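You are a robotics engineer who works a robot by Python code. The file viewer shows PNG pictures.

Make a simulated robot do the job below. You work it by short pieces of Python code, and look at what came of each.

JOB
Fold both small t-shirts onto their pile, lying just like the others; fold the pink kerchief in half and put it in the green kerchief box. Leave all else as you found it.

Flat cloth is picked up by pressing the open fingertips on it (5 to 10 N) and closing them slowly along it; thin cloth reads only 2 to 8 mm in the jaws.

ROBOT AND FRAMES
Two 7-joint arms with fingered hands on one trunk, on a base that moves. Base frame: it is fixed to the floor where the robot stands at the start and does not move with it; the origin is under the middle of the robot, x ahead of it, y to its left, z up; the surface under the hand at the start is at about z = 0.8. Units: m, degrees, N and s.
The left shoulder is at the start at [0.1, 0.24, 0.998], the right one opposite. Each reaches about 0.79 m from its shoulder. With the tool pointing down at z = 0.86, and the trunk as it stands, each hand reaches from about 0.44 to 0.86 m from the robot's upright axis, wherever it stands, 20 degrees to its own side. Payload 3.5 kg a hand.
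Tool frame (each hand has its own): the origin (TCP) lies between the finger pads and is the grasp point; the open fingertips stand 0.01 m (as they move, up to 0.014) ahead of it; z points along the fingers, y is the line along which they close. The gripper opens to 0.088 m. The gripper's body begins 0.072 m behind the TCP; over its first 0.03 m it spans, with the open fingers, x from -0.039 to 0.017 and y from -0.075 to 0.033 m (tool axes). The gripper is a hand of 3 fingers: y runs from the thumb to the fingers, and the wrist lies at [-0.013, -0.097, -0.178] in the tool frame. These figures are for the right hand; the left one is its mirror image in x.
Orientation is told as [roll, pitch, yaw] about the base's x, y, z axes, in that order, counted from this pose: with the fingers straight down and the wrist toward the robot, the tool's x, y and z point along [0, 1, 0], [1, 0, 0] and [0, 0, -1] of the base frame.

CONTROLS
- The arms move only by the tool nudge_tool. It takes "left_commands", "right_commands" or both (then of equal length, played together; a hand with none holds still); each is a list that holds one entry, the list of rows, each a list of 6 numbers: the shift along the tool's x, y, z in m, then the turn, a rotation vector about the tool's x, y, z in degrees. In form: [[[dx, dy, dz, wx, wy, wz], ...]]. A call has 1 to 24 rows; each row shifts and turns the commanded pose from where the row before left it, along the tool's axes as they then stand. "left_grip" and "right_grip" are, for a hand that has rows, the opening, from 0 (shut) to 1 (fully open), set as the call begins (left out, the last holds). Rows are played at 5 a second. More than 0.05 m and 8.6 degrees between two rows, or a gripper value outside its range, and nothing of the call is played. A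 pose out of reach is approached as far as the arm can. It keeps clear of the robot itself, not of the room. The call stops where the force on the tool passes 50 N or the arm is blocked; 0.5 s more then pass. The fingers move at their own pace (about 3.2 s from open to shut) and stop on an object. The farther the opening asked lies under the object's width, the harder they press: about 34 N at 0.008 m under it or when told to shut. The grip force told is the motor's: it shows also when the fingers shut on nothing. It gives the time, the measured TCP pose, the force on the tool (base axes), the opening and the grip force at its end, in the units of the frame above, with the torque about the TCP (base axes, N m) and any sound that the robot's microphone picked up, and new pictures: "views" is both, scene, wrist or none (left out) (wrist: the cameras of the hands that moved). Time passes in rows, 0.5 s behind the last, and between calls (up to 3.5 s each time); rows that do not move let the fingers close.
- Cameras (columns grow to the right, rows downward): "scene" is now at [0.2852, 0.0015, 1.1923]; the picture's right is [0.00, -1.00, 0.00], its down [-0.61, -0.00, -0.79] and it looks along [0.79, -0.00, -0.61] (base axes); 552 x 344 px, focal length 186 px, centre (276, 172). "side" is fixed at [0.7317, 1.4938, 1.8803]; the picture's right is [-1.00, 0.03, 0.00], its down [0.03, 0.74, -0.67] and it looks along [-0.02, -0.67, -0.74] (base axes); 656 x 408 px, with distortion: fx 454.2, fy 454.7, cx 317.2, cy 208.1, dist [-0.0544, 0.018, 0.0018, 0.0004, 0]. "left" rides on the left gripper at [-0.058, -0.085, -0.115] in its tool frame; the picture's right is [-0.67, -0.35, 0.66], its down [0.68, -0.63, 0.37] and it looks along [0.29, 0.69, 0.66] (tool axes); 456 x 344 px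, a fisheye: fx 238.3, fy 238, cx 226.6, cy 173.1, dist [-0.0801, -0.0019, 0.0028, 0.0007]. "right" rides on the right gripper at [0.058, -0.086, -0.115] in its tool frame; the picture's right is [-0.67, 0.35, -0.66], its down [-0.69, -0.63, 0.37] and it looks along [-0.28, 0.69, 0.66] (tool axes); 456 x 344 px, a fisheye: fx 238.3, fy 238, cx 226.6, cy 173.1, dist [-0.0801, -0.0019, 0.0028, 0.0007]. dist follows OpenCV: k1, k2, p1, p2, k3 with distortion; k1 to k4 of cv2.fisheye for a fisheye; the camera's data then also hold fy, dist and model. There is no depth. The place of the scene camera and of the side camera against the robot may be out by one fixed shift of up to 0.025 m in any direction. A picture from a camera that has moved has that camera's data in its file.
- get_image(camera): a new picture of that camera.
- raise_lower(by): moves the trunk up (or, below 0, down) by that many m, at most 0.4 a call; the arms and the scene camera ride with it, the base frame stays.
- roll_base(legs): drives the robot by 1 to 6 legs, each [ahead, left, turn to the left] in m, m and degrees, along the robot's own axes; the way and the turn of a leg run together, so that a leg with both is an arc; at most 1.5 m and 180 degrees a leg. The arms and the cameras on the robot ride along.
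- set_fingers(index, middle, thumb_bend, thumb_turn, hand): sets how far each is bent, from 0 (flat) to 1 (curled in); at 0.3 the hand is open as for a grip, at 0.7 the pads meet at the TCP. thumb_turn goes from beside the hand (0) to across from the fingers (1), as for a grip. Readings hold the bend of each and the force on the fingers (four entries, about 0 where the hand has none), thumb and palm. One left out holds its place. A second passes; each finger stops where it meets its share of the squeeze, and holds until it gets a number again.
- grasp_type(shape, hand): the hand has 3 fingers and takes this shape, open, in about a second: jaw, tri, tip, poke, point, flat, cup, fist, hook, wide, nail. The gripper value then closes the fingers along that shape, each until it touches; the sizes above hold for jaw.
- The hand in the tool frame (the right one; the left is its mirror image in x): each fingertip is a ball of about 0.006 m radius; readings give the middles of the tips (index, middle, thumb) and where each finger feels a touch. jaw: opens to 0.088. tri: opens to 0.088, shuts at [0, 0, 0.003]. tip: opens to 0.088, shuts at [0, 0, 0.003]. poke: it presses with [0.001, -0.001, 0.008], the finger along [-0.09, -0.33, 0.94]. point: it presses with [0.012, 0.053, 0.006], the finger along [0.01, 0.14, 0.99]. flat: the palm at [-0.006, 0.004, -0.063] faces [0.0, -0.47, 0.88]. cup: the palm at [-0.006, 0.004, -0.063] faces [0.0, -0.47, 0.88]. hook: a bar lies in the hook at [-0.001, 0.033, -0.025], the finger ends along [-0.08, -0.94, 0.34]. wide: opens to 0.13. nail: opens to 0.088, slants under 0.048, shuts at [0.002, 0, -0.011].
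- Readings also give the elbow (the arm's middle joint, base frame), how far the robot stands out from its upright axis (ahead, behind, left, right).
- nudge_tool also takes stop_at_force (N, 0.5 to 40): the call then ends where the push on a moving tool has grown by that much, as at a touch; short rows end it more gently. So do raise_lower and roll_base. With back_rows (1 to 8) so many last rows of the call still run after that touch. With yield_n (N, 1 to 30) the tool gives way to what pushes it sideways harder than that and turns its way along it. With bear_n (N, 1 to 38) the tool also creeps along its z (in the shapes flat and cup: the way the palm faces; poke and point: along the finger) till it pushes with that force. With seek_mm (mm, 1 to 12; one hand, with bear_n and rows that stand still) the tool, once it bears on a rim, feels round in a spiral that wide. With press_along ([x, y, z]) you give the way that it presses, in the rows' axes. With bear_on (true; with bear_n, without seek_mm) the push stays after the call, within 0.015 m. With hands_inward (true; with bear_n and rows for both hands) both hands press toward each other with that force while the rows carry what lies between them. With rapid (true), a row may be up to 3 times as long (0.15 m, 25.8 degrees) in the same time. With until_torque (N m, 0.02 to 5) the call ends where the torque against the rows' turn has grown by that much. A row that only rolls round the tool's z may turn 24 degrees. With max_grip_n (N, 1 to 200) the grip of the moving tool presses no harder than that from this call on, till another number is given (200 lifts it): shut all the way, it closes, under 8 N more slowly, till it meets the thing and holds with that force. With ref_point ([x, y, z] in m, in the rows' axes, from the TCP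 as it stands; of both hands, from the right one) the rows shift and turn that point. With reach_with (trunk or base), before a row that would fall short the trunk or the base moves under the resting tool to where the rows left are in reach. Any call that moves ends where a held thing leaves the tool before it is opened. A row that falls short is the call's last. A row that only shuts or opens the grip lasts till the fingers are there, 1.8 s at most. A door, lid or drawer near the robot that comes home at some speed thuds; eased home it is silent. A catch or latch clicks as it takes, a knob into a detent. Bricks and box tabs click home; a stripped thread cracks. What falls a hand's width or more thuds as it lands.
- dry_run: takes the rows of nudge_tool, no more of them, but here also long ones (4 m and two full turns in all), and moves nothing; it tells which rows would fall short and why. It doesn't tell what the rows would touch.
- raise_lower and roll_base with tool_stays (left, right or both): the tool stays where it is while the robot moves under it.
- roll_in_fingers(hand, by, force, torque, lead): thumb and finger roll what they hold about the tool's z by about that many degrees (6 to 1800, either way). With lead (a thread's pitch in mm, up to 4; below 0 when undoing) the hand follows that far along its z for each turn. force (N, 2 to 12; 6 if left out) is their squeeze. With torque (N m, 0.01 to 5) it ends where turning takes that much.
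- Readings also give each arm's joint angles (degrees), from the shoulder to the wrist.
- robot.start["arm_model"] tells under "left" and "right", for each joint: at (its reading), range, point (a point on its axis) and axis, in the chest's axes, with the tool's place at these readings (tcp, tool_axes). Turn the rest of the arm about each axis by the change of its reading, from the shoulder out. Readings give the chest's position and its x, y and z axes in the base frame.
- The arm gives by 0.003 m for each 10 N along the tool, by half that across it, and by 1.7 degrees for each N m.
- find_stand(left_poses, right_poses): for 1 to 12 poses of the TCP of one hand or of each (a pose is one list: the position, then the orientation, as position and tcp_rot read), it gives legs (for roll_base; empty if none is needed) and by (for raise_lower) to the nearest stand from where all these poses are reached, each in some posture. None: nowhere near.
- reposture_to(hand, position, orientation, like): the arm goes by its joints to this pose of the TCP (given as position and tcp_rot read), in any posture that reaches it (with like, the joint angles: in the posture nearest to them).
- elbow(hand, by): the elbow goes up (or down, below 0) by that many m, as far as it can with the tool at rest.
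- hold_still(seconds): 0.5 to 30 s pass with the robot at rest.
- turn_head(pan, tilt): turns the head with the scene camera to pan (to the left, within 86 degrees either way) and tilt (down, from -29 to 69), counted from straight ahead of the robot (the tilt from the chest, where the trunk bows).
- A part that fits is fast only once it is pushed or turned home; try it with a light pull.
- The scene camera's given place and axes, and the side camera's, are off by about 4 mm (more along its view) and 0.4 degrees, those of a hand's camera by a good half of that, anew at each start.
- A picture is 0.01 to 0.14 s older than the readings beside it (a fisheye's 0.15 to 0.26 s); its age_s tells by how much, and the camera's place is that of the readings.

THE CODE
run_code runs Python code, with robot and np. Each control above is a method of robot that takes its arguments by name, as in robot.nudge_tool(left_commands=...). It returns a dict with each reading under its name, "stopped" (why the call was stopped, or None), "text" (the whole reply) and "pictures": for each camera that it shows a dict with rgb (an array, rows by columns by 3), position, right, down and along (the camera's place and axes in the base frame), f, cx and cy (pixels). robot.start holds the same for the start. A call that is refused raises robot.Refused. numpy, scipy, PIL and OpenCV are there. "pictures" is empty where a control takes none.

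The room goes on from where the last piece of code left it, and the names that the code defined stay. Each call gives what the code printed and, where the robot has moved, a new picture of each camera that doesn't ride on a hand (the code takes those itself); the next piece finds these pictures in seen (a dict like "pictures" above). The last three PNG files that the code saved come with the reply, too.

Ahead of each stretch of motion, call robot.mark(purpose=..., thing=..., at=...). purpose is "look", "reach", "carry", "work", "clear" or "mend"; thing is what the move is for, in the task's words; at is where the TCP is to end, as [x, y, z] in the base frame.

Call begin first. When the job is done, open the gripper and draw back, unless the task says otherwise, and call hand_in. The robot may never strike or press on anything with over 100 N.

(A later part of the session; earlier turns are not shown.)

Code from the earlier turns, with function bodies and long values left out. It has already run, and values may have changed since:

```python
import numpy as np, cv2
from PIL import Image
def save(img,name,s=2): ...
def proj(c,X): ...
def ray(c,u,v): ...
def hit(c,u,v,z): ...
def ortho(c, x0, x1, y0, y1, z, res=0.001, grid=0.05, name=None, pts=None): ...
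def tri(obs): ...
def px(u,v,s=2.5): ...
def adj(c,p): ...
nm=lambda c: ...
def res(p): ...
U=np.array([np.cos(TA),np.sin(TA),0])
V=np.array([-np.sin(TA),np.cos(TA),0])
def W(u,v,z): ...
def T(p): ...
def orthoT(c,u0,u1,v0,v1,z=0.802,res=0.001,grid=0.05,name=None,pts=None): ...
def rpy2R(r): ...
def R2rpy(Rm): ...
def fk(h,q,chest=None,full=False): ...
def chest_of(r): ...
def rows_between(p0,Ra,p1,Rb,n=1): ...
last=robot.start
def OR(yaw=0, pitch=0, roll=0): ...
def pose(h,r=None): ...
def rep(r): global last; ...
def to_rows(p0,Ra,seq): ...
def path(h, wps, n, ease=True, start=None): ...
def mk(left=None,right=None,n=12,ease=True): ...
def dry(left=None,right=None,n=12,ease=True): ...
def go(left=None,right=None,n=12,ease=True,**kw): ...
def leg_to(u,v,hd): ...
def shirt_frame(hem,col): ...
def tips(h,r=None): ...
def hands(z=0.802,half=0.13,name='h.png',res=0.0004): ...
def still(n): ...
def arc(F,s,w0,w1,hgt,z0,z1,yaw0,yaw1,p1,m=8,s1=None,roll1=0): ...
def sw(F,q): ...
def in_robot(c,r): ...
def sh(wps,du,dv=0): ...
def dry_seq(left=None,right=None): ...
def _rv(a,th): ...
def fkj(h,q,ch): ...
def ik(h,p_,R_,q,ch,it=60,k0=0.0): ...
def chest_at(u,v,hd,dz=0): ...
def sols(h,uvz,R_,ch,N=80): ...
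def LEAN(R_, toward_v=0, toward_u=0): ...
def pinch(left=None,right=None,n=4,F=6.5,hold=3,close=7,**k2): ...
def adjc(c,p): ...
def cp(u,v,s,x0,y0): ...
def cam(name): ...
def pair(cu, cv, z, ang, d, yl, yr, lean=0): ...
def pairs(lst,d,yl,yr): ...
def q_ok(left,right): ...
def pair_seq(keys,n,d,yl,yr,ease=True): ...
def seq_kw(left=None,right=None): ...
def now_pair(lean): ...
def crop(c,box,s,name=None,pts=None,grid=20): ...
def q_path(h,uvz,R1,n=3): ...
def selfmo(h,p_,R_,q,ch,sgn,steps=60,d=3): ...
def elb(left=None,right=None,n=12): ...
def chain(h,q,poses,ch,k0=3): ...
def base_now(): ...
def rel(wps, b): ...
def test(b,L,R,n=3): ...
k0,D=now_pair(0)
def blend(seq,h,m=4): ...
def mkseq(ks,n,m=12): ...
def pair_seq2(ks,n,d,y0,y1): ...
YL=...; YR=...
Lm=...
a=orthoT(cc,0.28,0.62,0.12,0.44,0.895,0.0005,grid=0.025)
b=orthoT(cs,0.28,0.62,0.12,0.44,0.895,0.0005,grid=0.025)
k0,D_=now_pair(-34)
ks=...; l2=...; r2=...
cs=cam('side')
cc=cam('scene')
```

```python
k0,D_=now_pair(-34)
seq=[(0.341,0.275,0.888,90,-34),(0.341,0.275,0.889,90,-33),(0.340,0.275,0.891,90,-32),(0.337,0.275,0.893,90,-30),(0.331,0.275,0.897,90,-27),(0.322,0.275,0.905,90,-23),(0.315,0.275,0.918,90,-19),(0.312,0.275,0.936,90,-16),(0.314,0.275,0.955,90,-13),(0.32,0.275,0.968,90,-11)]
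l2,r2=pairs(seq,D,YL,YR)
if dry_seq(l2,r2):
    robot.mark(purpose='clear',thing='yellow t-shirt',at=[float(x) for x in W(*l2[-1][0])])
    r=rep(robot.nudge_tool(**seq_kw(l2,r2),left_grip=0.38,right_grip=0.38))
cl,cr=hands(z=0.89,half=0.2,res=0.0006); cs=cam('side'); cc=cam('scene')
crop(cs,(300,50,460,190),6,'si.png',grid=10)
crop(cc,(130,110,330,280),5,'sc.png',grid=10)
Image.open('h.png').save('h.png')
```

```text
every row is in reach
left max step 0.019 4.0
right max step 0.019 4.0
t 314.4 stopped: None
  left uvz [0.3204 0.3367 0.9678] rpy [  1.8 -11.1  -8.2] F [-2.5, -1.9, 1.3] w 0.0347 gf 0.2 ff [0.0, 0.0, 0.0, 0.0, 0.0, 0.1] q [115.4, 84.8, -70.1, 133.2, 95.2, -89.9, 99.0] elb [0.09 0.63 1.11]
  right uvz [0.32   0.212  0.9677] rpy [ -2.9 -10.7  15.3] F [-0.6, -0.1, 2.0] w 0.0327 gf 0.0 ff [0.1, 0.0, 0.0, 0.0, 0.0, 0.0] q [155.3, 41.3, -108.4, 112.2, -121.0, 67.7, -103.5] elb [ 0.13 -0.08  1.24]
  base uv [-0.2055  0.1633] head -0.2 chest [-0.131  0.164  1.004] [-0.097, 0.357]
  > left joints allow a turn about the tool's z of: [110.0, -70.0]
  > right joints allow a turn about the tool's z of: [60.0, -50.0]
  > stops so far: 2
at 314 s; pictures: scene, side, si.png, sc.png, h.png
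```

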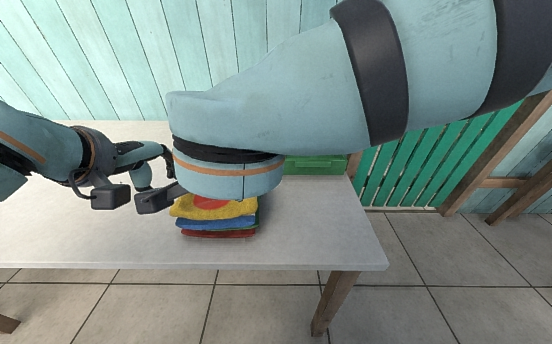

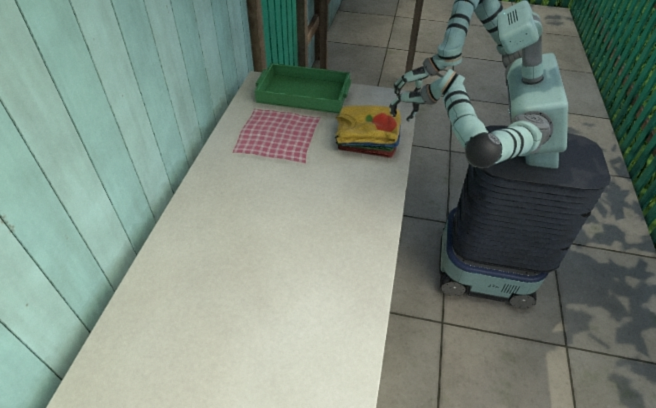

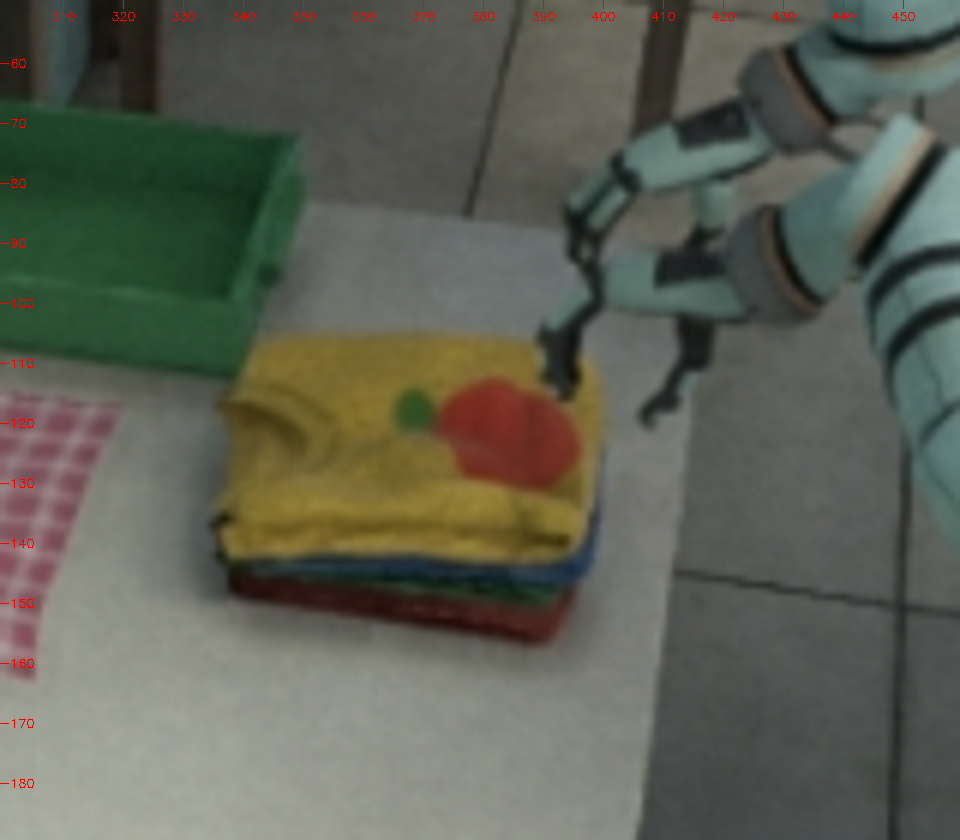

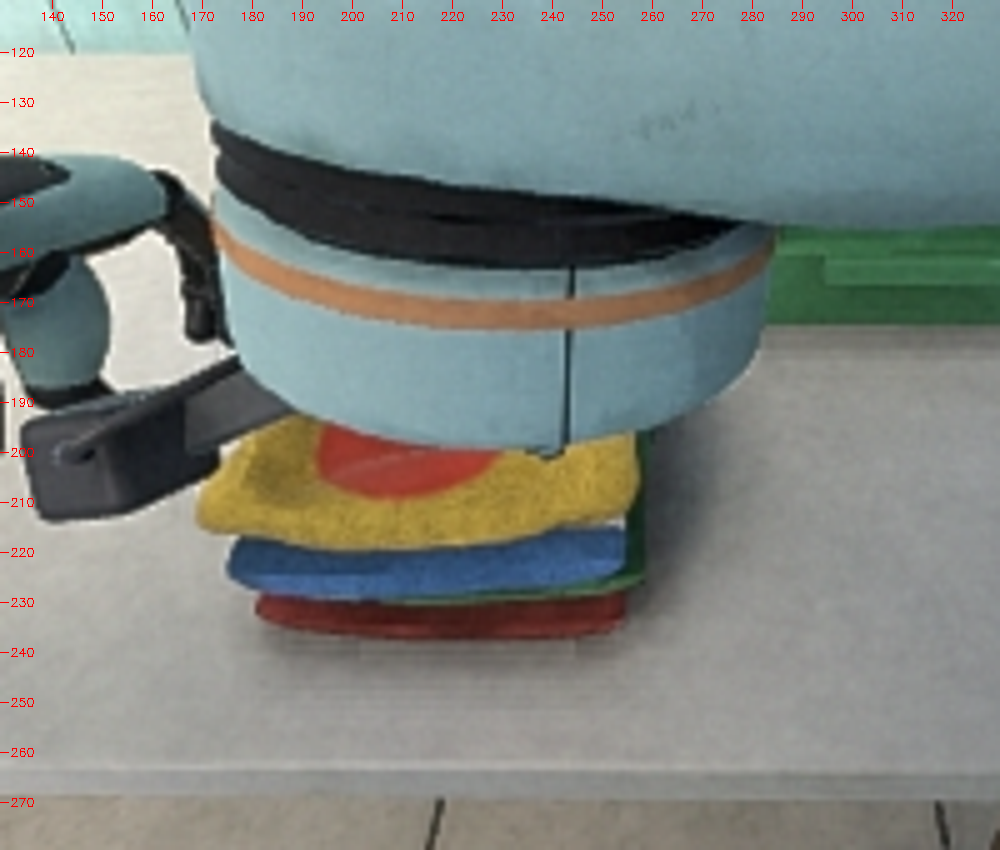

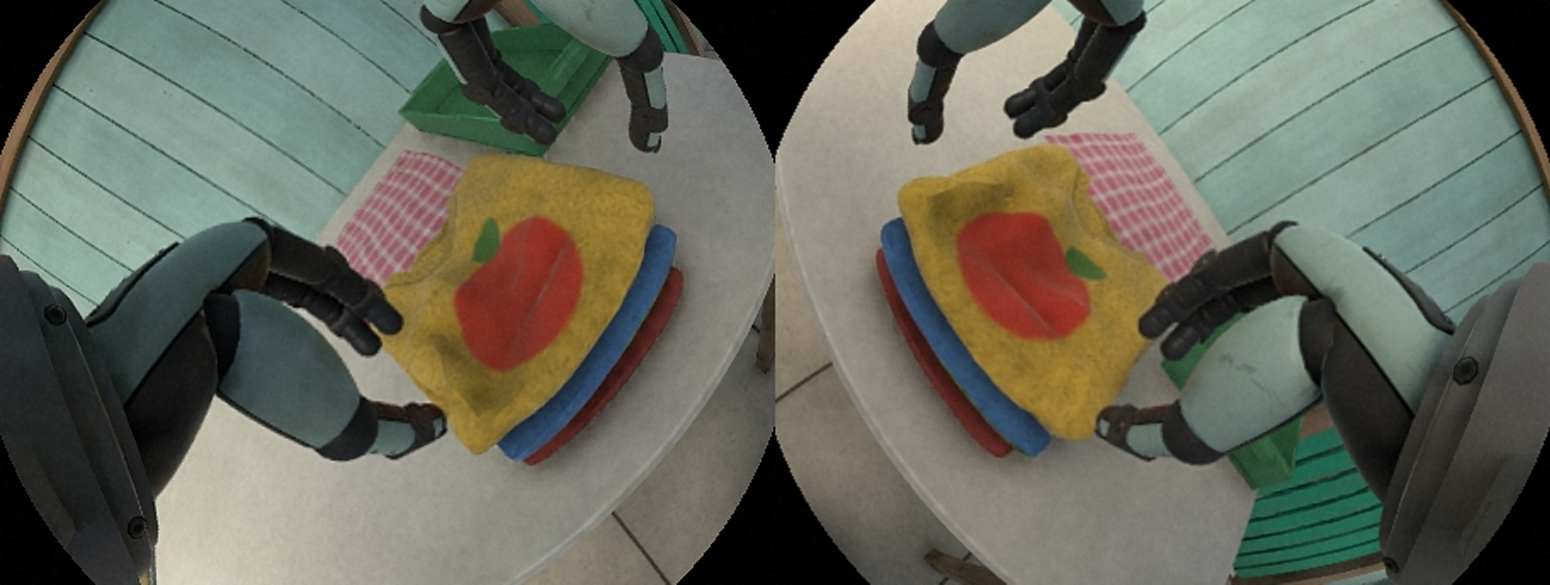

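```python
zs=np.arange(0.86,0.93,0.002); sc_=[]
def og(c,z):
    u_=np.arange(0.57,0.29,-0.001); v_=np.arange(0.41,0.15,-0.001); UU,VV=np.meshgrid(u_,v_,indexing='ij')
    P=UU[...,None]*U+VV[...,None]*V+np.array([0,0,z]); q=proj(c,P.reshape(-1,3)).reshape(UU.shape+(2,)).astype(np.float32)
    return cv2.remap(c['rgb'].astype(np.float32),q[...,0],q[...,1],cv2.INTER_LINEAR)
for z in zs:
    a,b=og(cl,z),og(cr,z); a=np.log(a+10); b=np.log(b+10)
    a-=cv2.GaussianBlur(a,(0,0),6); b-=cv2.GaussianBlur(b,(0,0),6)
    g=lambda x:cv2.GaussianBlur(x,(0,0),9).sum(2)
    sc_.append(g(a*b)/np.sqrt(g(a*a)*g(b*b)+1e-9))
sc_=np.array(sc_); Zm=zs[sc_.argmax(0)]; Cm=sc_.max(0)
for i in range(40,250,25): print('u %.3f'%(0.57-i/1000),' '.join('%.3f%s'%(Zm[i,j],' ' if Cm[i,j]>0.6 else '?') for j in range(50,220,25)))
a=orthoT(cl,0.28,0.60,0.13,0.43,0.895,0.0005,grid=0.025); b=orthoT(cr,0.28,0.60,0.13,0.43,0.895,0.0005,grid=0.025)
Image.fromarray(np.hstack([a,b])).save('sc.png')
```

```text
u 0.530 0.886? 0.892? 0.894  0.892? 0.894  0.894? 0.930?
u 0.505 0.892? 0.868  0.896  0.860? 0.898  0.930? 0.922?
u 0.480 0.868? 0.872? 0.872? 0.860  0.862  0.930? 0.930?
u 0.455 0.918? 0.864? 0.882? 0.870  0.868  0.874? 0.930?
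u 0.430 0.920? 0.872  0.874  0.878  0.862  0.928? 0.926?
u 0.405 0.880? 0.872  0.878? 0.890? 0.860? 0.884  0.892?
u 0.380 0.880? 0.872  0.860? 0.860? 0.860  0.882  0.880?
u 0.355 0.860? 0.876  0.878  0.868  0.866  0.874? 0.860?
u 0.330 0.880? 0.870  0.890  0.860? 0.860? 0.860? 0.860?
at 314 s; pictures: sc.png
```

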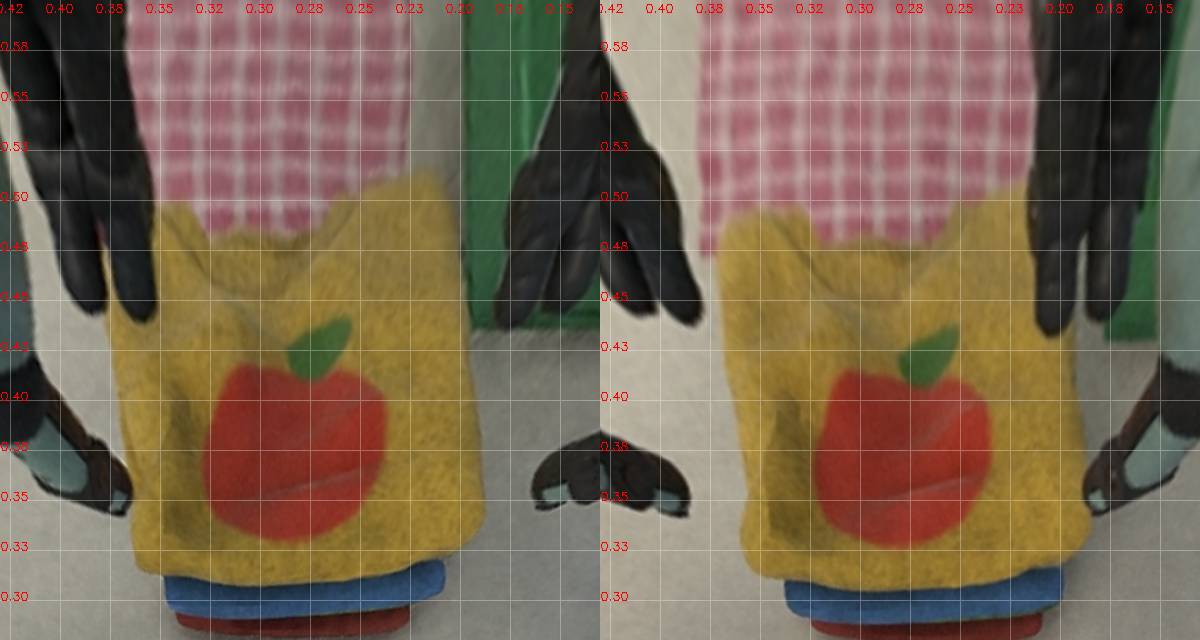

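```python
print('post',T(hit(cs,408.5,81,0)).round(2),'gate',T(hit(cs,313,70,0)).round(2),T(hit(cs,322,68,0)).round(2))
print('leg',T(hit(cc,317,337,0)).round(2))
print(robot.start['text'][:1500] if 'text' in robot.start else robot.start.keys())
crop(cs,(220,50,370,180),7,'si.png',grid=10)
Image.fromarray(cv2.resize(cc['rgb'],None,fx=2.5,fy=2.5,interpolation=cv2.INTER_CUBIC)).save('sc.png')
crop(cs,(400,0,656,330),3.5,'h.png',grid=20)
```

```text
post [ 0.31 -1.48  0.  ] gate [ 1.06 -1.46  0.  ] [ 0.99 -1.51  0.  ]
leg [ 0.29 -0.05  0.  ]
time_s: 0.0
left_position: [0.3885, 0.4043, 0.9297]
left_tcp_rot: [-0.3, 0.4, 0.1]
left_force: [0.0, 0.0, 0.0]
left_wrist_torque: [0.0, 0.0, 0.0]
left_width: 0.0877
left_gripper_force: 0.0
left_shape: jaw
left_bend: [0.3, 0.3, 0.3, 0.97]
left_finger forces: [0.0, 0.0, 0.0, 0.0, 0.0, 0.0]
left_fingertips: [[-0.005, 0.0494, 0.0018], [0.0089, 0.0503, 0.0031], [0.001, -0.0501, 0.001]]
left_joint angles: [-26.1, 80.4, 71.8, 134.1, 117.7, -96.4, 61.0]
left_elbow: [0.056, 0.539, 0.996]
right_position: [0.4029, -0.0409, 1.0247]
right_tcp_rot: [-0.1, 0.1, 0.0]
right_force: [0.0, 0.0, 0.0]
right_wrist_torque: [0.0, 0.0, 0.0]
right_width: 0.0876
right_gripper_force: 0.0
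right_shape: jaw
right_bend: [0.3, 0.3, 0.3, 0.97]
right_finger forces: [0.0, 0.0, 0.0, 0.0, 0.0, 0.1]
right_fingertips: [[0.0055, 0.0494, 0.0019], [-0.0085, 0.0502, 0.0029], [0.0, -0.0493, 0.0012]]
right_joint angles: [143.0, 58.2, -72.5, 128.7, -121.5, 115.4, -115.9]
right_elbow: [0.343, -0.339, 1.206]
trunk travel left (down, up): [-0.097, 0.358]
robot x, y, heading: [0.0011, 0.0005, 0.1]
stands out: [0.47, 0.24, 0.61, 0.4]
chest position: [0.0728, 0.0013, 1.0051]
chest axes: [[0.9432, -0.0004, -0.3323], [0.0, 1.0, -0.0013], [0.3323, 0.0012, 0.9432]]
head pan, tilt: [0.0, 18.4]
at 314 s; pictures: si.png, sc.png, h.png
```

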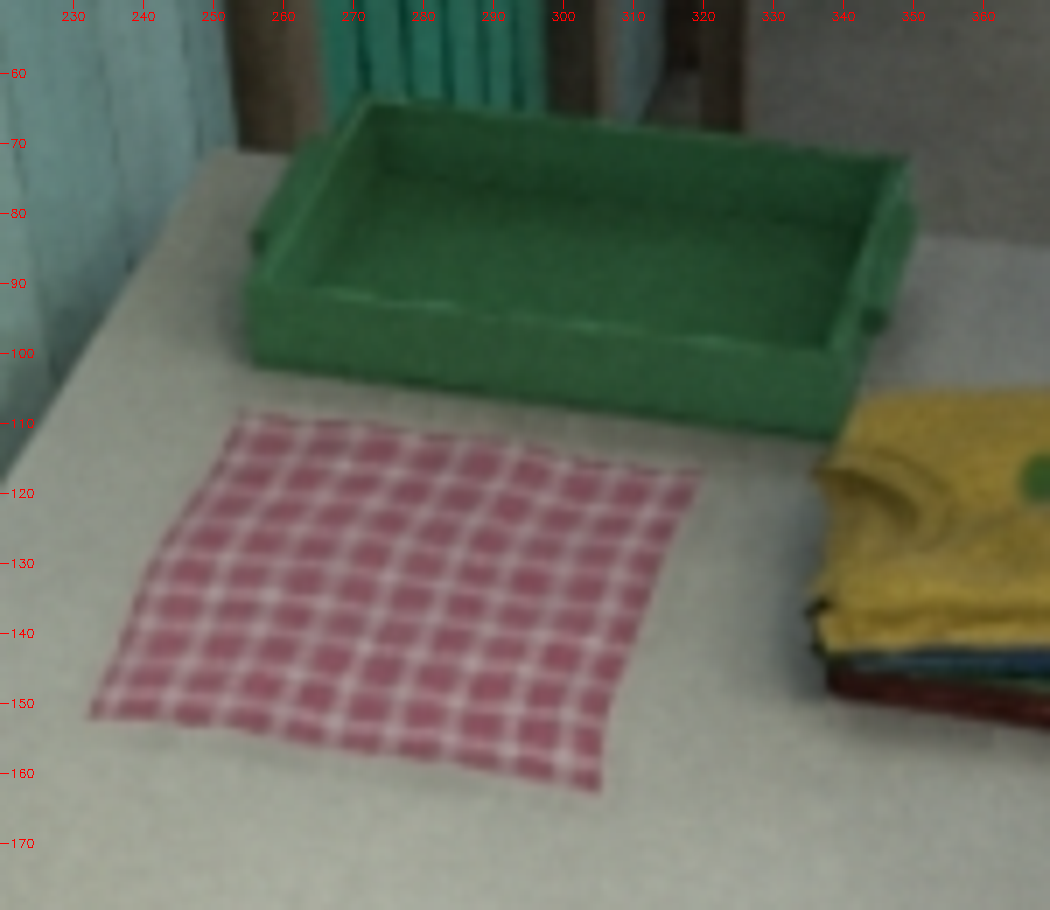

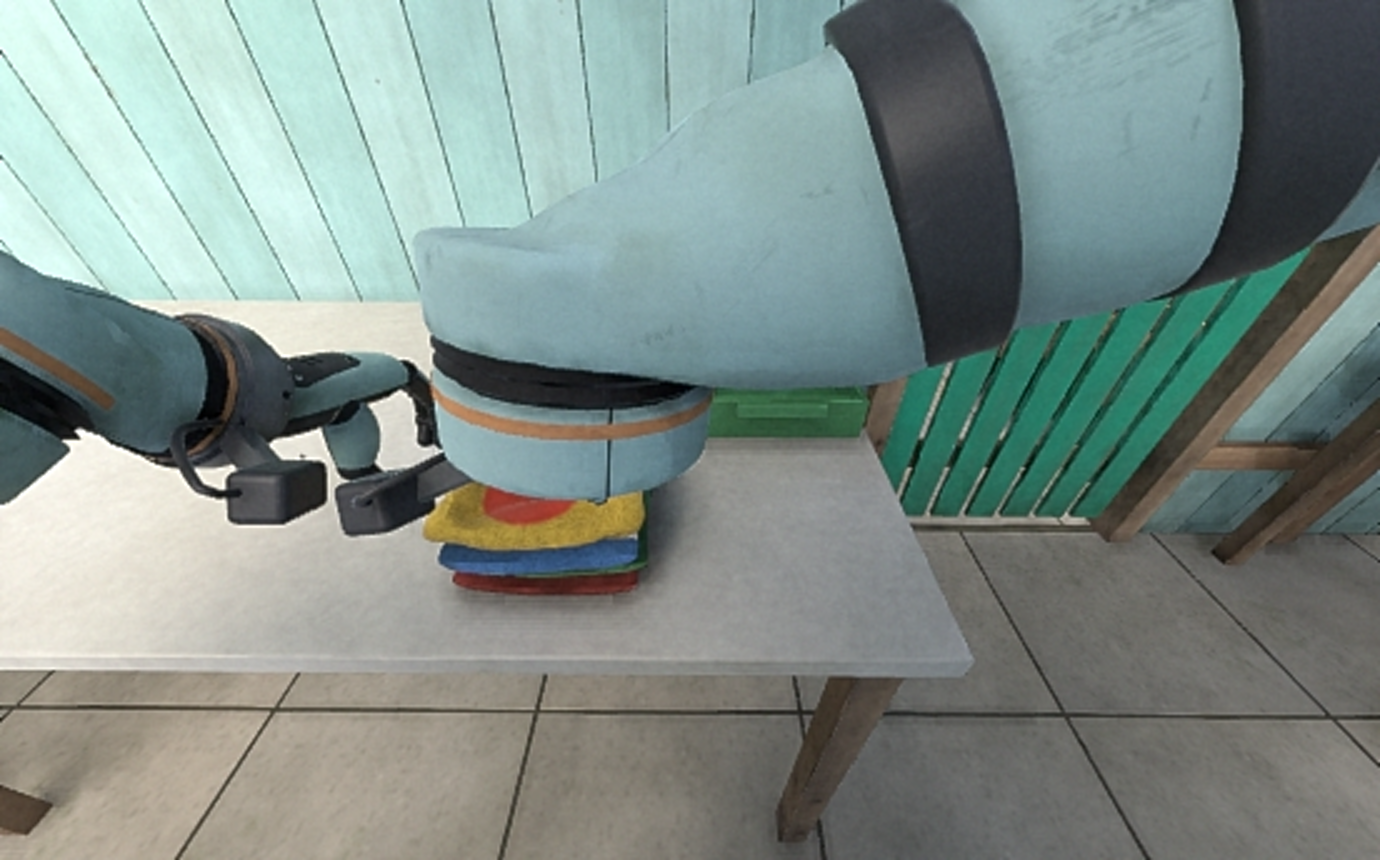

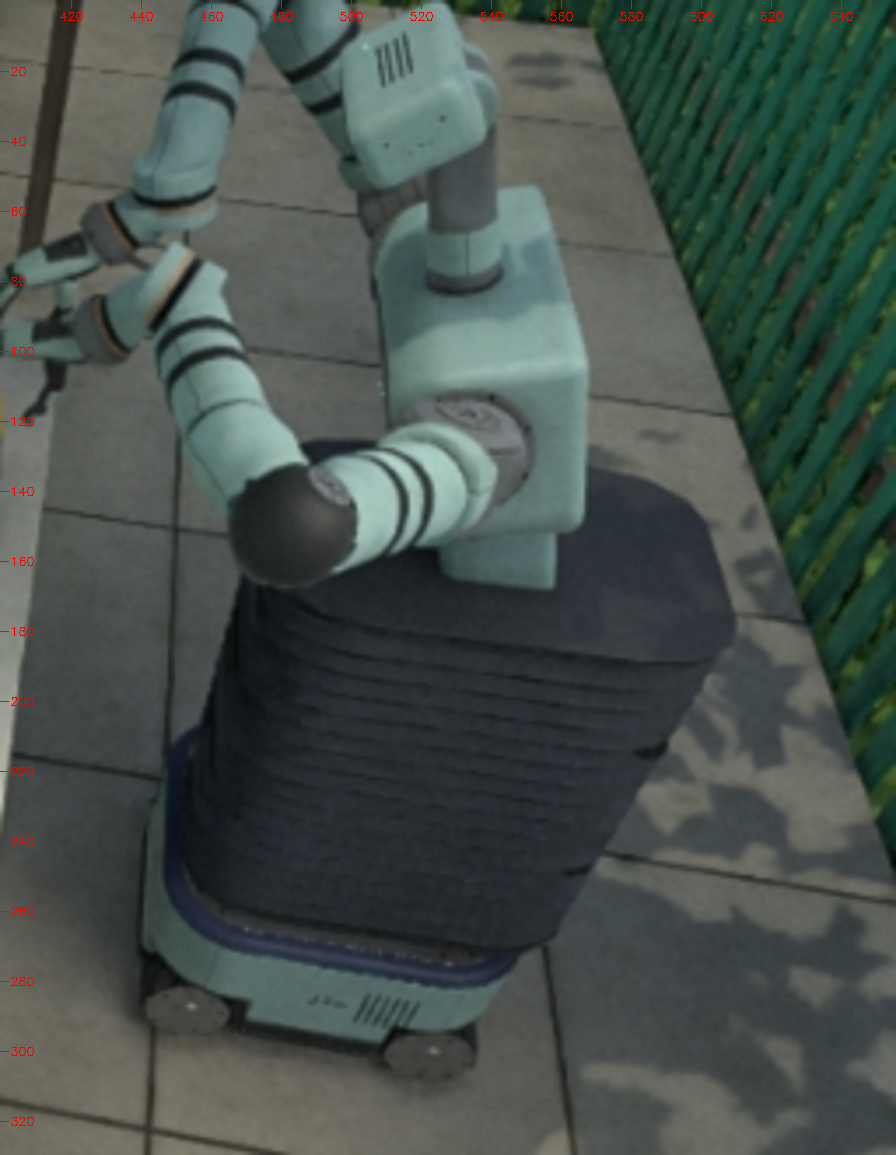

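```python
Dk=0.214
def kp(u,v,z,ang,lean=0,tl=0,tr=0): return pair(u,v,z,ang,Dk,tl,tr,lean)
def chain_test(stages):
    L=[];R=[]
    for b,keys_ in stages:
        ps=[kp(*k) for k in keys_]; L+=rel([p[0] for p in ps],b); R+=rel([p[1] for p in ps],b)
    return q_ok(L,R)
b0=(0.02,0.325,0)
st0=(b0,[(0.65,0.36,0.95,90),(0.766,0.325,0.94,92),(0.766,0.325,0.81,92),(0.766,0.325,1.0,92,-15)])
print(chain_test([st0]))
def clear(b):
    # clearance of the table's corner from the skirt and of its leg from the chassis
    a=np.radians(b[2]); Rm=np.array([[np.cos(a),np.sin(a)],[-np.sin(a),np.cos(a)]])
    edge=[(0.262,v_) for v_ in np.arange(-0.085,0.6,0.01)]+[(u_,-0.085) for u_ in np.arange(0.262,1.0,0.01)]
    def sd(p,hw,r_):
        q=np.abs(Rm@(np.array(p)-b[:2]))-(hw-r_); return np.linalg.norm(np.maximum(q,0))+min(q.max(),0)-r_
    return round(min(sd(p,0.21,0.07) for p in edge),3),round(min(sd(p,0.245,0.02) for p in[(0.29,-0.05),(0.29,-0.005),(0.335,-0.05)]),3)
for b in [(0.08,-0.27,35),(0.12,-0.31,45),(0.17,-0.33,45),(0.22,-0.36,52),(0.28,-0.38,60)]:
    for nm_,v0,v1 in(('A',0.165,0.005),('B',-0.085,0.075)):
        tw=min(0,(b[2]+35)-90)
        ks=[(0.5*(0.73+b[0]+0.72*np.cos(np.radians(b[2]))),0.5*(v0+b[1]+0.72*np.sin(np.radians(b[2]))),1.0,135+b[2]/2,-10,tw/2,tw/2),(0.73,v0,0.99,180,-12,tw,tw),(0.73,v0,0.93,180,-12,tw,tw),(0.73,(v0+v1)/2,0.89,180,-5,tw,tw),(0.73,v1,0.825,180,0,tw,tw)]
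        ok,t=chain_test([st0,(b,ks)]); print(b,clear(b),nm_,tw,ok,'' if ok else t)
```

```text
(True, 'every row is in reach')
(0.08, -0.27, 35) (np.float64(0.045), np.float64(0.053)) A -20 False right hand would fall short: row 5, 6, 7, 8, 9 (row 5: joint 7 at its end (1 is at the shoulder); short by 0.0
(0.08, -0.27, 35) (np.float64(0.045), np.float64(0.053)) B -20 False left hand would fall short: row 6, 7, 8 (row 6: the arm would meet the robot's body; short by 0.066 m and 7.0  | right hand would fall short: row 6, 7, 8, 9 (row 6: joint 7 at its end (1 is at the shoulder); short by 0.08 m
(0.12, -0.31, 45) (np.float64(0.05), np.float64(0.059)) A -10 False right hand would fall short: row 5, 6, 7, 8, 9 (row 5: joint 7 at its end (1 is at the shoulder); short by 0.0
(0.12, -0.31, 45) (np.float64(0.05), np.float64(0.059)) B -10 False left hand would fall short: row 6, 7, 8, 9 (row 6: the arm would meet the robot's body; short by 0.094 m and 8 | right hand would fall short: row 6, 7, 8, 9 (row 6: joint 7 at its end (1 is at the shoulder); short by 0.114 
(0.17, -0.33, 45) (np.float64(0.028), np.float64(0.038)) A -10 False right hand would fall short: row 6, 7, 8, 9 (row 6: joint 7 at its end (1 is at the shoulder); short by 0.05 m
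(0.17, -0.33, 45) (np.float64(0.028), np.float64(0.038)) B -10 False left hand would fall short: row 6, 7, 8 (row 6: the arm would meet the robot's body; short by 0.038 m and 4.0  | right hand would fall short: row 6, 7, 8, 9 (row 6: joint 7 at its end (1 is at the shoulder); short by 0.078 
(0.22, -0.36, 52) (np.float64(0.033), np.float64(0.042)) A -3 False right hand would fall short: row 6, 7, 8, 9 (row 6: joint 7 at its end (1 is at the shoulder); short by 0.041 
(0.22, -0.36, 52) (np.float64(0.033), np.float64(0.042)) B -3 False left hand would fall short: row 6, 7, 8 (row 6: the arm would meet the robot's body; short by 0.034 m and 3.0  | right hand would fall short: row 6, 7, 8, 9 (row 6: joint 7 at its end (1 is at the shoulder); short by 0.083 
(0.28, -0.38, 60) (np.float64(0.039), np.float64(0.046)) A 0 False right hand would fall short: row 6, 7, 8, 9 (row 6: joint 7 at its end (1 is at the shoulder); short by 0.036 
(0.28, -0.38, 60) (np.float64(0.039), np.float64(0.046)) B 0 False left hand would fall short: row 6, 7, 8 (row 6: the arm would meet the robot's body; short by 0.025 m and 2.0  | right hand would fall short: row 6, 7, 8, 9 (row 6: joint 7 at its end (1 is at the shoulder); short by 0.071
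at 314 s; pictures: scene, side
```

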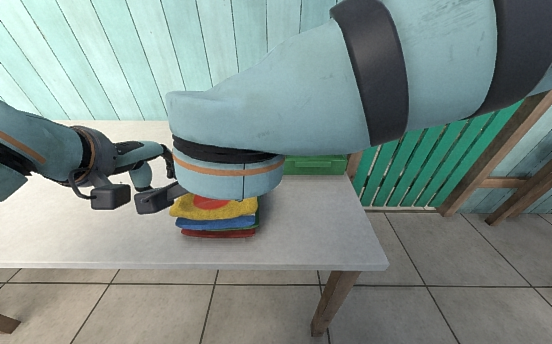

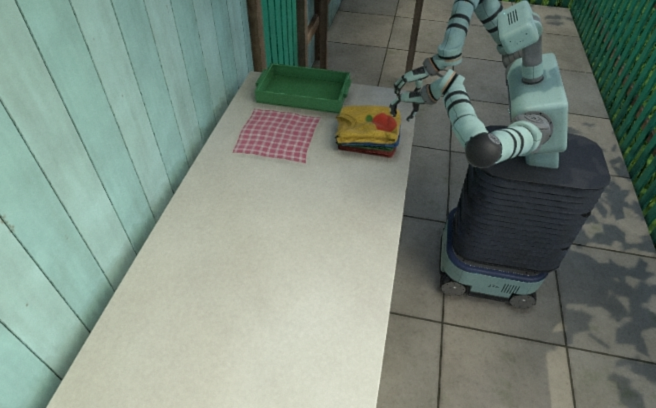

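```python
for b in [(0.30,-0.44,62),(0.36,-0.48,68),(0.40,-0.52,72),(0.45,-0.54,78)]:
    for tw in (-20,-10,0):
        v0,v1=0.165,0.005
        ks=[(0.5*(0.73+b[0]+0.68*np.cos(np.radians(b[2]))),0.5*(v0+b[1]+0.68*np.sin(np.radians(b[2]))),1.0,135+b[2]/2,-10,0,tw/2),(0.73,v0,0.99,180,-12,0,tw),(0.73,v0,0.93,180,-12,0,tw),(0.73,(v0+v1)/2,0.89,180,-5,0,tw),(0.73,v1,0.825,180,0,0,tw)]
        ok,t=chain_test([st0,(b,ks)]); print(b,[float(x) for x in clear(b)],tw,ok,'' if ok else t)
print('door frame',T(hit(cc,447,217,0)).round(2),T(hit(cc,436,209,0)).round(2),'stick',T(hit(cc,490,225,0)).round(2),'wall',T(hit(cc,470,213,0)).round(2))
for p in[(348,170),(352,180),(358,160)]:
    d=T(ray(cc,*p)); o_=T(cc['position']); print(p,[(o_+d*(u_-o_[0])/d[0]).round(2).tolist() for u_ in(0.98,1.03)])
```

```text
(0.3, -0.44, 62) [0.097, 0.095] -20 True 
(0.3, -0.44, 62) [0.097, 0.095] -10 False right hand would fall short: row 6, 7 (row 6: joint 7 at its end (1 is at the shoulder); short by 0.022 m and 
(0.3, -0.44, 62) [0.097, 0.095] 0 False right hand would fall short: row 6, 7, 8, 9 (row 6: joint 7 at its end (1 is at the shoulder); short by 0.044 
(0.36, -0.48, 68) [0.143, 0.127] -20 True 
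(0.36, -0.48, 68) [0.143, 0.127] -10 True 
(0.36, -0.48, 68) [0.143, 0.127] 0 False right hand would fall short: row 6, 7, 8 (row 6: joint 7 at its end (1 is at the shoulder); short by 0.029 m a
(0.4, -0.52, 72) [0.189, 0.17] -20 True 
(0.4, -0.52, 72) [0.189, 0.17] -10 True 
(0.4, -0.52, 72) [0.189, 0.17] 0 False right hand would fall short: row 6, 7 (row 6: joint 7 at its end (1 is at the shoulder); short by 0.024 m and 
(0.45, -0.54, 78) [0.219, 0.204] -20 True 
(0.45, -0.54, 78) [0.219, 0.204] -10 True 
(0.45, -0.54, 78) [0.219, 0.204] 0 True 
door frame [ 1.02 -1.2   0.  ] [ 1.1  -1.17  0.  ] stick [ 0.95 -1.47  0.  ] wall [ 1.06 -1.41  0.  ]
(348, 170) [[0.98, -0.29, 0.5], [1.03, -0.31, 0.46]]
(352, 180) [[0.98, -0.33, 0.42], [1.03, -0.36, 0.37]]
(358, 160) [[0.98, -0.33, 0.57], [1.03, -0.36, 0.54]]
at 314 s; pictures: scene, side
```

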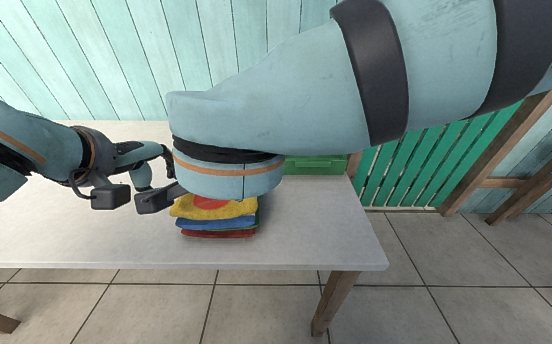

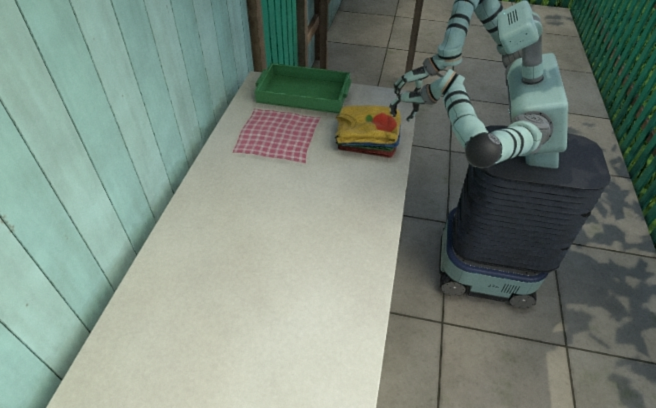

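```python
robot.mark(purpose='reach',thing='pink kerchief',at=[float(x) for x in W(0.762,0.432,0.81)])
r=rep(robot.roll_base(legs=[leg_to(0.015,0.325,0)]))
Lw=[((0.66,0.465,0.95),OR(-2,-5)),((0.762,0.432,0.865),OR(2))]
Rw=[((0.665,0.29,0.95),OR(8,-5)),((0.769,0.218,0.865),OR(2))]
elb(Lw,Rw,10)
if not r['stopped'] and dry(Lw,Rw,n=10):
    r=go(Lw,Rw,n=10)
cl,cr=cam('left'),cam('right'); cs=cam('side'); cc=cam('scene')
a=orthoT(cl,0.58,0.95,0.14,0.51,0.802,0.0005,grid=0.025,pts=T(tips('left'))); b=orthoT(cr,0.58,0.95,0.14,0.51,0.802,0.0005,grid=0.025,pts=T(tips('right')))
Image.fromarray(np.hstack([a,b])).save('o.png')
a=orthoT(cc,0.58,0.95,0.14,0.51,0.802,0.0005,grid=0.025); b=orthoT(cs,0.58,0.95,0.14,0.51,0.802,0.0005,grid=0.025)
Image.fromarray(np.hstack([a,b])).save('sc.png')
Image.fromarray(cv2.resize(np.hstack([cl['rgb'],cr['rgb']]),None,fx=1.7,fy=1.7,interpolation=cv2.INTER_CUBIC)).save('h.png')
```

```text
t 316.7 stopped: None
  left uvz [0.5401 0.5042 0.9667] rpy [  1.8 -11.   -7.7] F [-2.2, -3.4, 1.4] w 0.0347 gf 0.1 ff [0.0, 0.1, 0.1, 0.1, 0.1, 0.0] q [115.4, 84.8, -70.1, 133.1, 95.1, -89.9, 98.9] elb [0.31 0.8  1.11]
  right uvz [0.5414 0.3797 0.9666] rpy [ -3.  -10.6  15.7] F [-1.0, -0.2, 0.4] w 0.0327 gf 0.0 ff [0.1, 0.0, 0.0, 0.0, 0.0, 0.1] q [155.2, 41.2, -108.4, 112.0, -121.0, 67.7, -103.6] elb [0.36 0.08 1.24]
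  base uv [0.0155 0.3246] head 0.0 chest [0.09  0.328 1.004] [-0.096, 0.358]
  > stops so far: 2
left elbow z min 1.034 end 1.034 err 0.0000 [108.  41. -76.  63.  89. -79.  75.]
right elbow z min 1.105 end 1.105 err 0.0000 [ 126.   41. -112.   62. -100.   54. -144.]
every row is in reach
t 319.8 stopped: None
  left uvz [0.7611 0.4314 0.8658] rpy [ 0.1 -0.2  2. ] F [-0.2, -1.5, 0.7] w 0.0347 gf 0.0 ff [0.0, 0.0, 0.0, 0.0, 0.0, 0.1] q [108.1, 41.6, -74.3, 65.2, 87.8, -80.6, 76.8] elb [0.44 0.63 1.04]
  right uvz [0.7686 0.2179 0.8656] rpy [ 0.2 -0.1  1.9] F [-1.4, -1.3, -0.7] w 0.0327 gf 0.0 ff [0.0, 0.1, 0.1, 0.1, 0.0, 0.0] q [125.9, 42.4, -111.5, 64.1, -101.3, 54.9, -142.4] elb [0.43 0.05 1.11]
  base uv [0.0155 0.3246] head 0.0 chest [0.09  0.326 1.004] [-0.096, 0.358]
  > left joints allow a turn about the tool's z of: [60.0, -50.0]
  > right joints allow a turn about the tool's z of: [60.0, -10.0]
  > stops so far: 2
at 320 s; pictures: scene, side, o.png, sc.png, h.png
```

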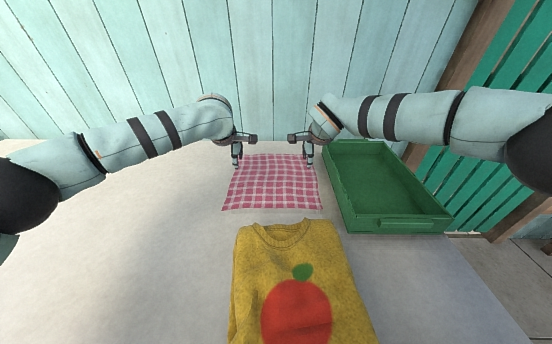

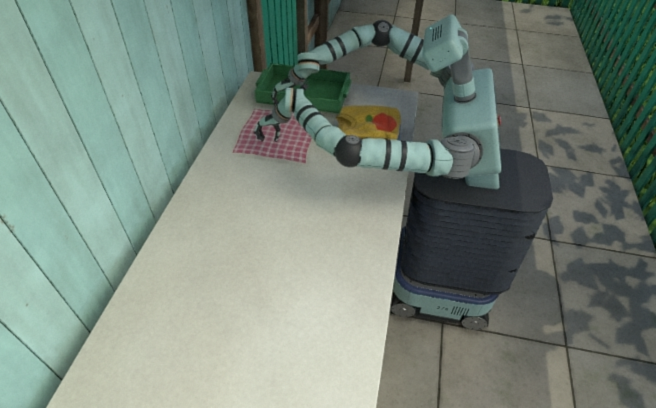

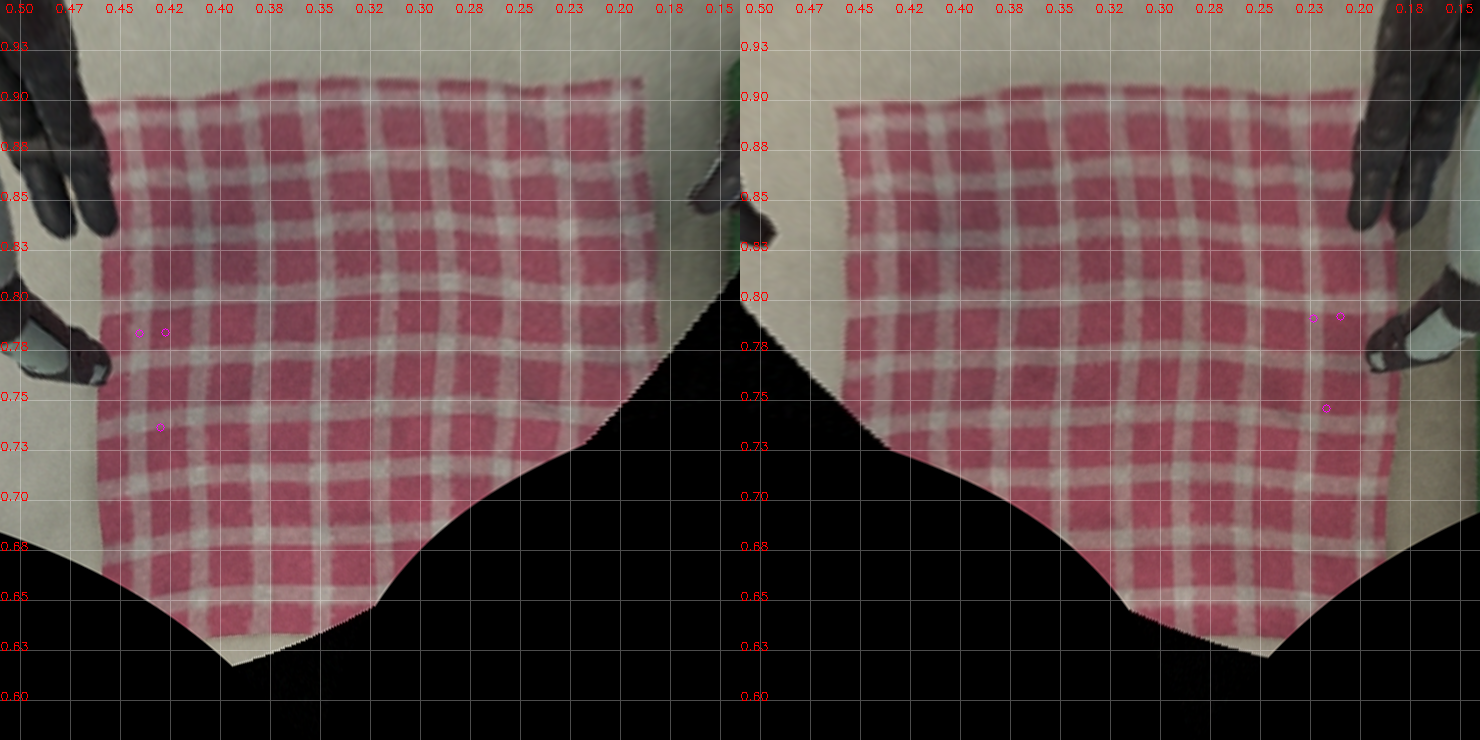

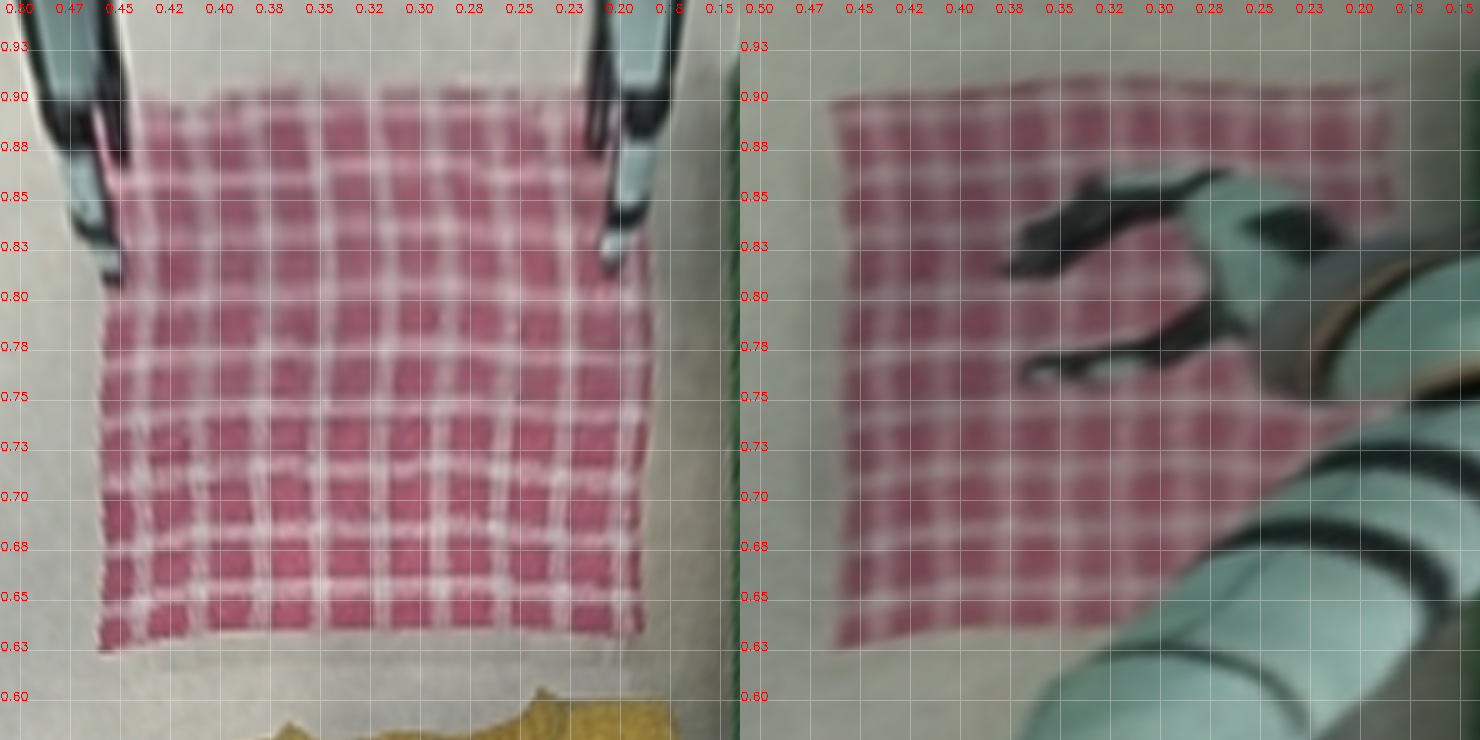

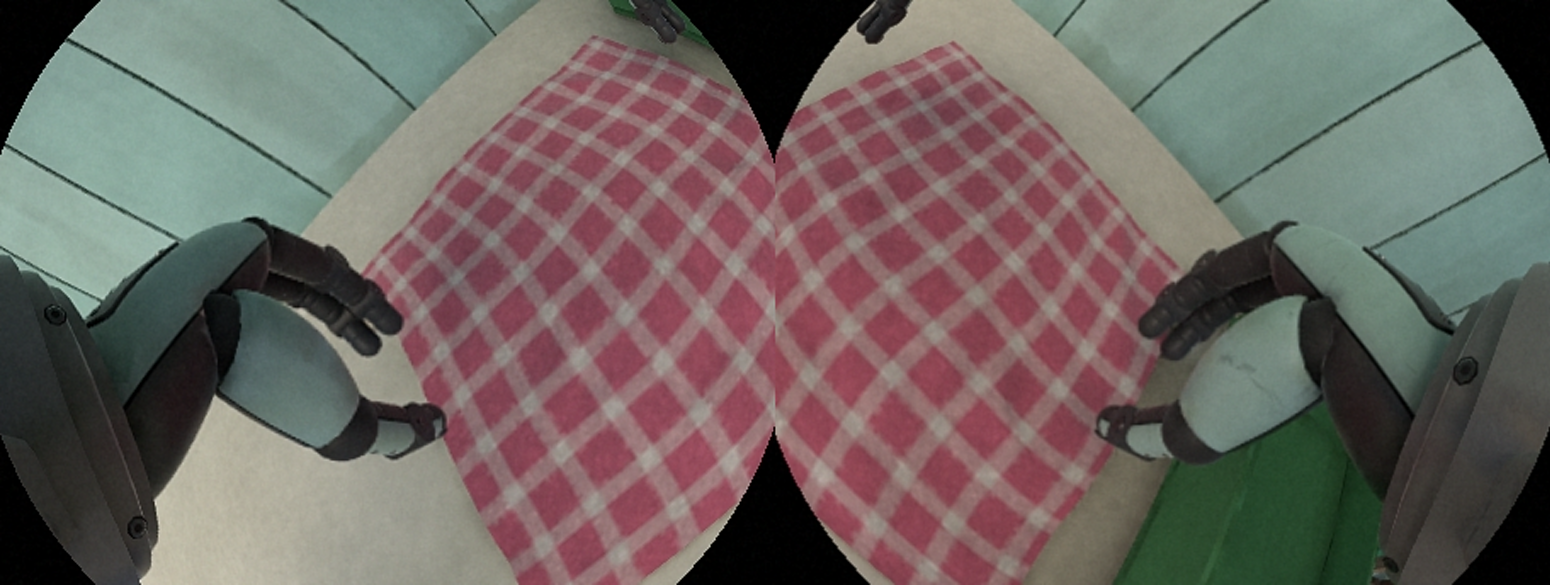

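```python
kw=mk([((0.763,0.432,0.813),OR(1))],[((0.767,0.217,0.813),OR(1))],n=4)
for k in kw: kw[k][0]+=still(4)[0]
r=rep(robot.nudge_tool(**kw,bear_n=7))
print(T(tips('left')).round(4),T(tips('right')).round(4))
```

```text
t 321.8 stopped: None
  left uvz [0.7631 0.4318 0.8191] rpy [0.2 0.  1. ] F [-1.0, -2.6, 1.7] w 0.0347 gf 0.0 ff [0.0, 0.0, 0.1, 0.1, 0.0, 0.0] q [103.7, 40.2, -74.9, 64.6, 83.0, -75.6, 75.7] elb [0.44 0.63 1.01]
  right uvz [0.7676 0.2171 0.8133] rpy [-0.2  0.2  1.1] F [-0.6, 1.2, 1.7] w 0.0327 gf 0.0 ff [0.0, 0.0, 0.1, 0.1, 0.0, 0.0] q [121.5, 40.6, -112.9, 64.6, -105.3, 50.7, -135.4] elb [0.44 0.05 1.08]
  base uv [0.0154 0.3246] head 0.0 chest [0.091 0.326 1.004] [-0.096, 0.358]
  > left joints allow a turn about the tool's z of: [60.0, -50.0]
  > right joints allow a turn about the tool's z of: [60.0, -20.0]
  > stops so far: 2
[[0.7861 0.4274 0.8154]
 [0.7858 0.4407 0.8161]
 [0.7387 0.4311 0.8155]] [[0.7902 0.2225 0.8104]
 [0.7907 0.209  0.8105]
 [0.7448 0.2162 0.8101]]
at 322 s; pictures: scene, side
```

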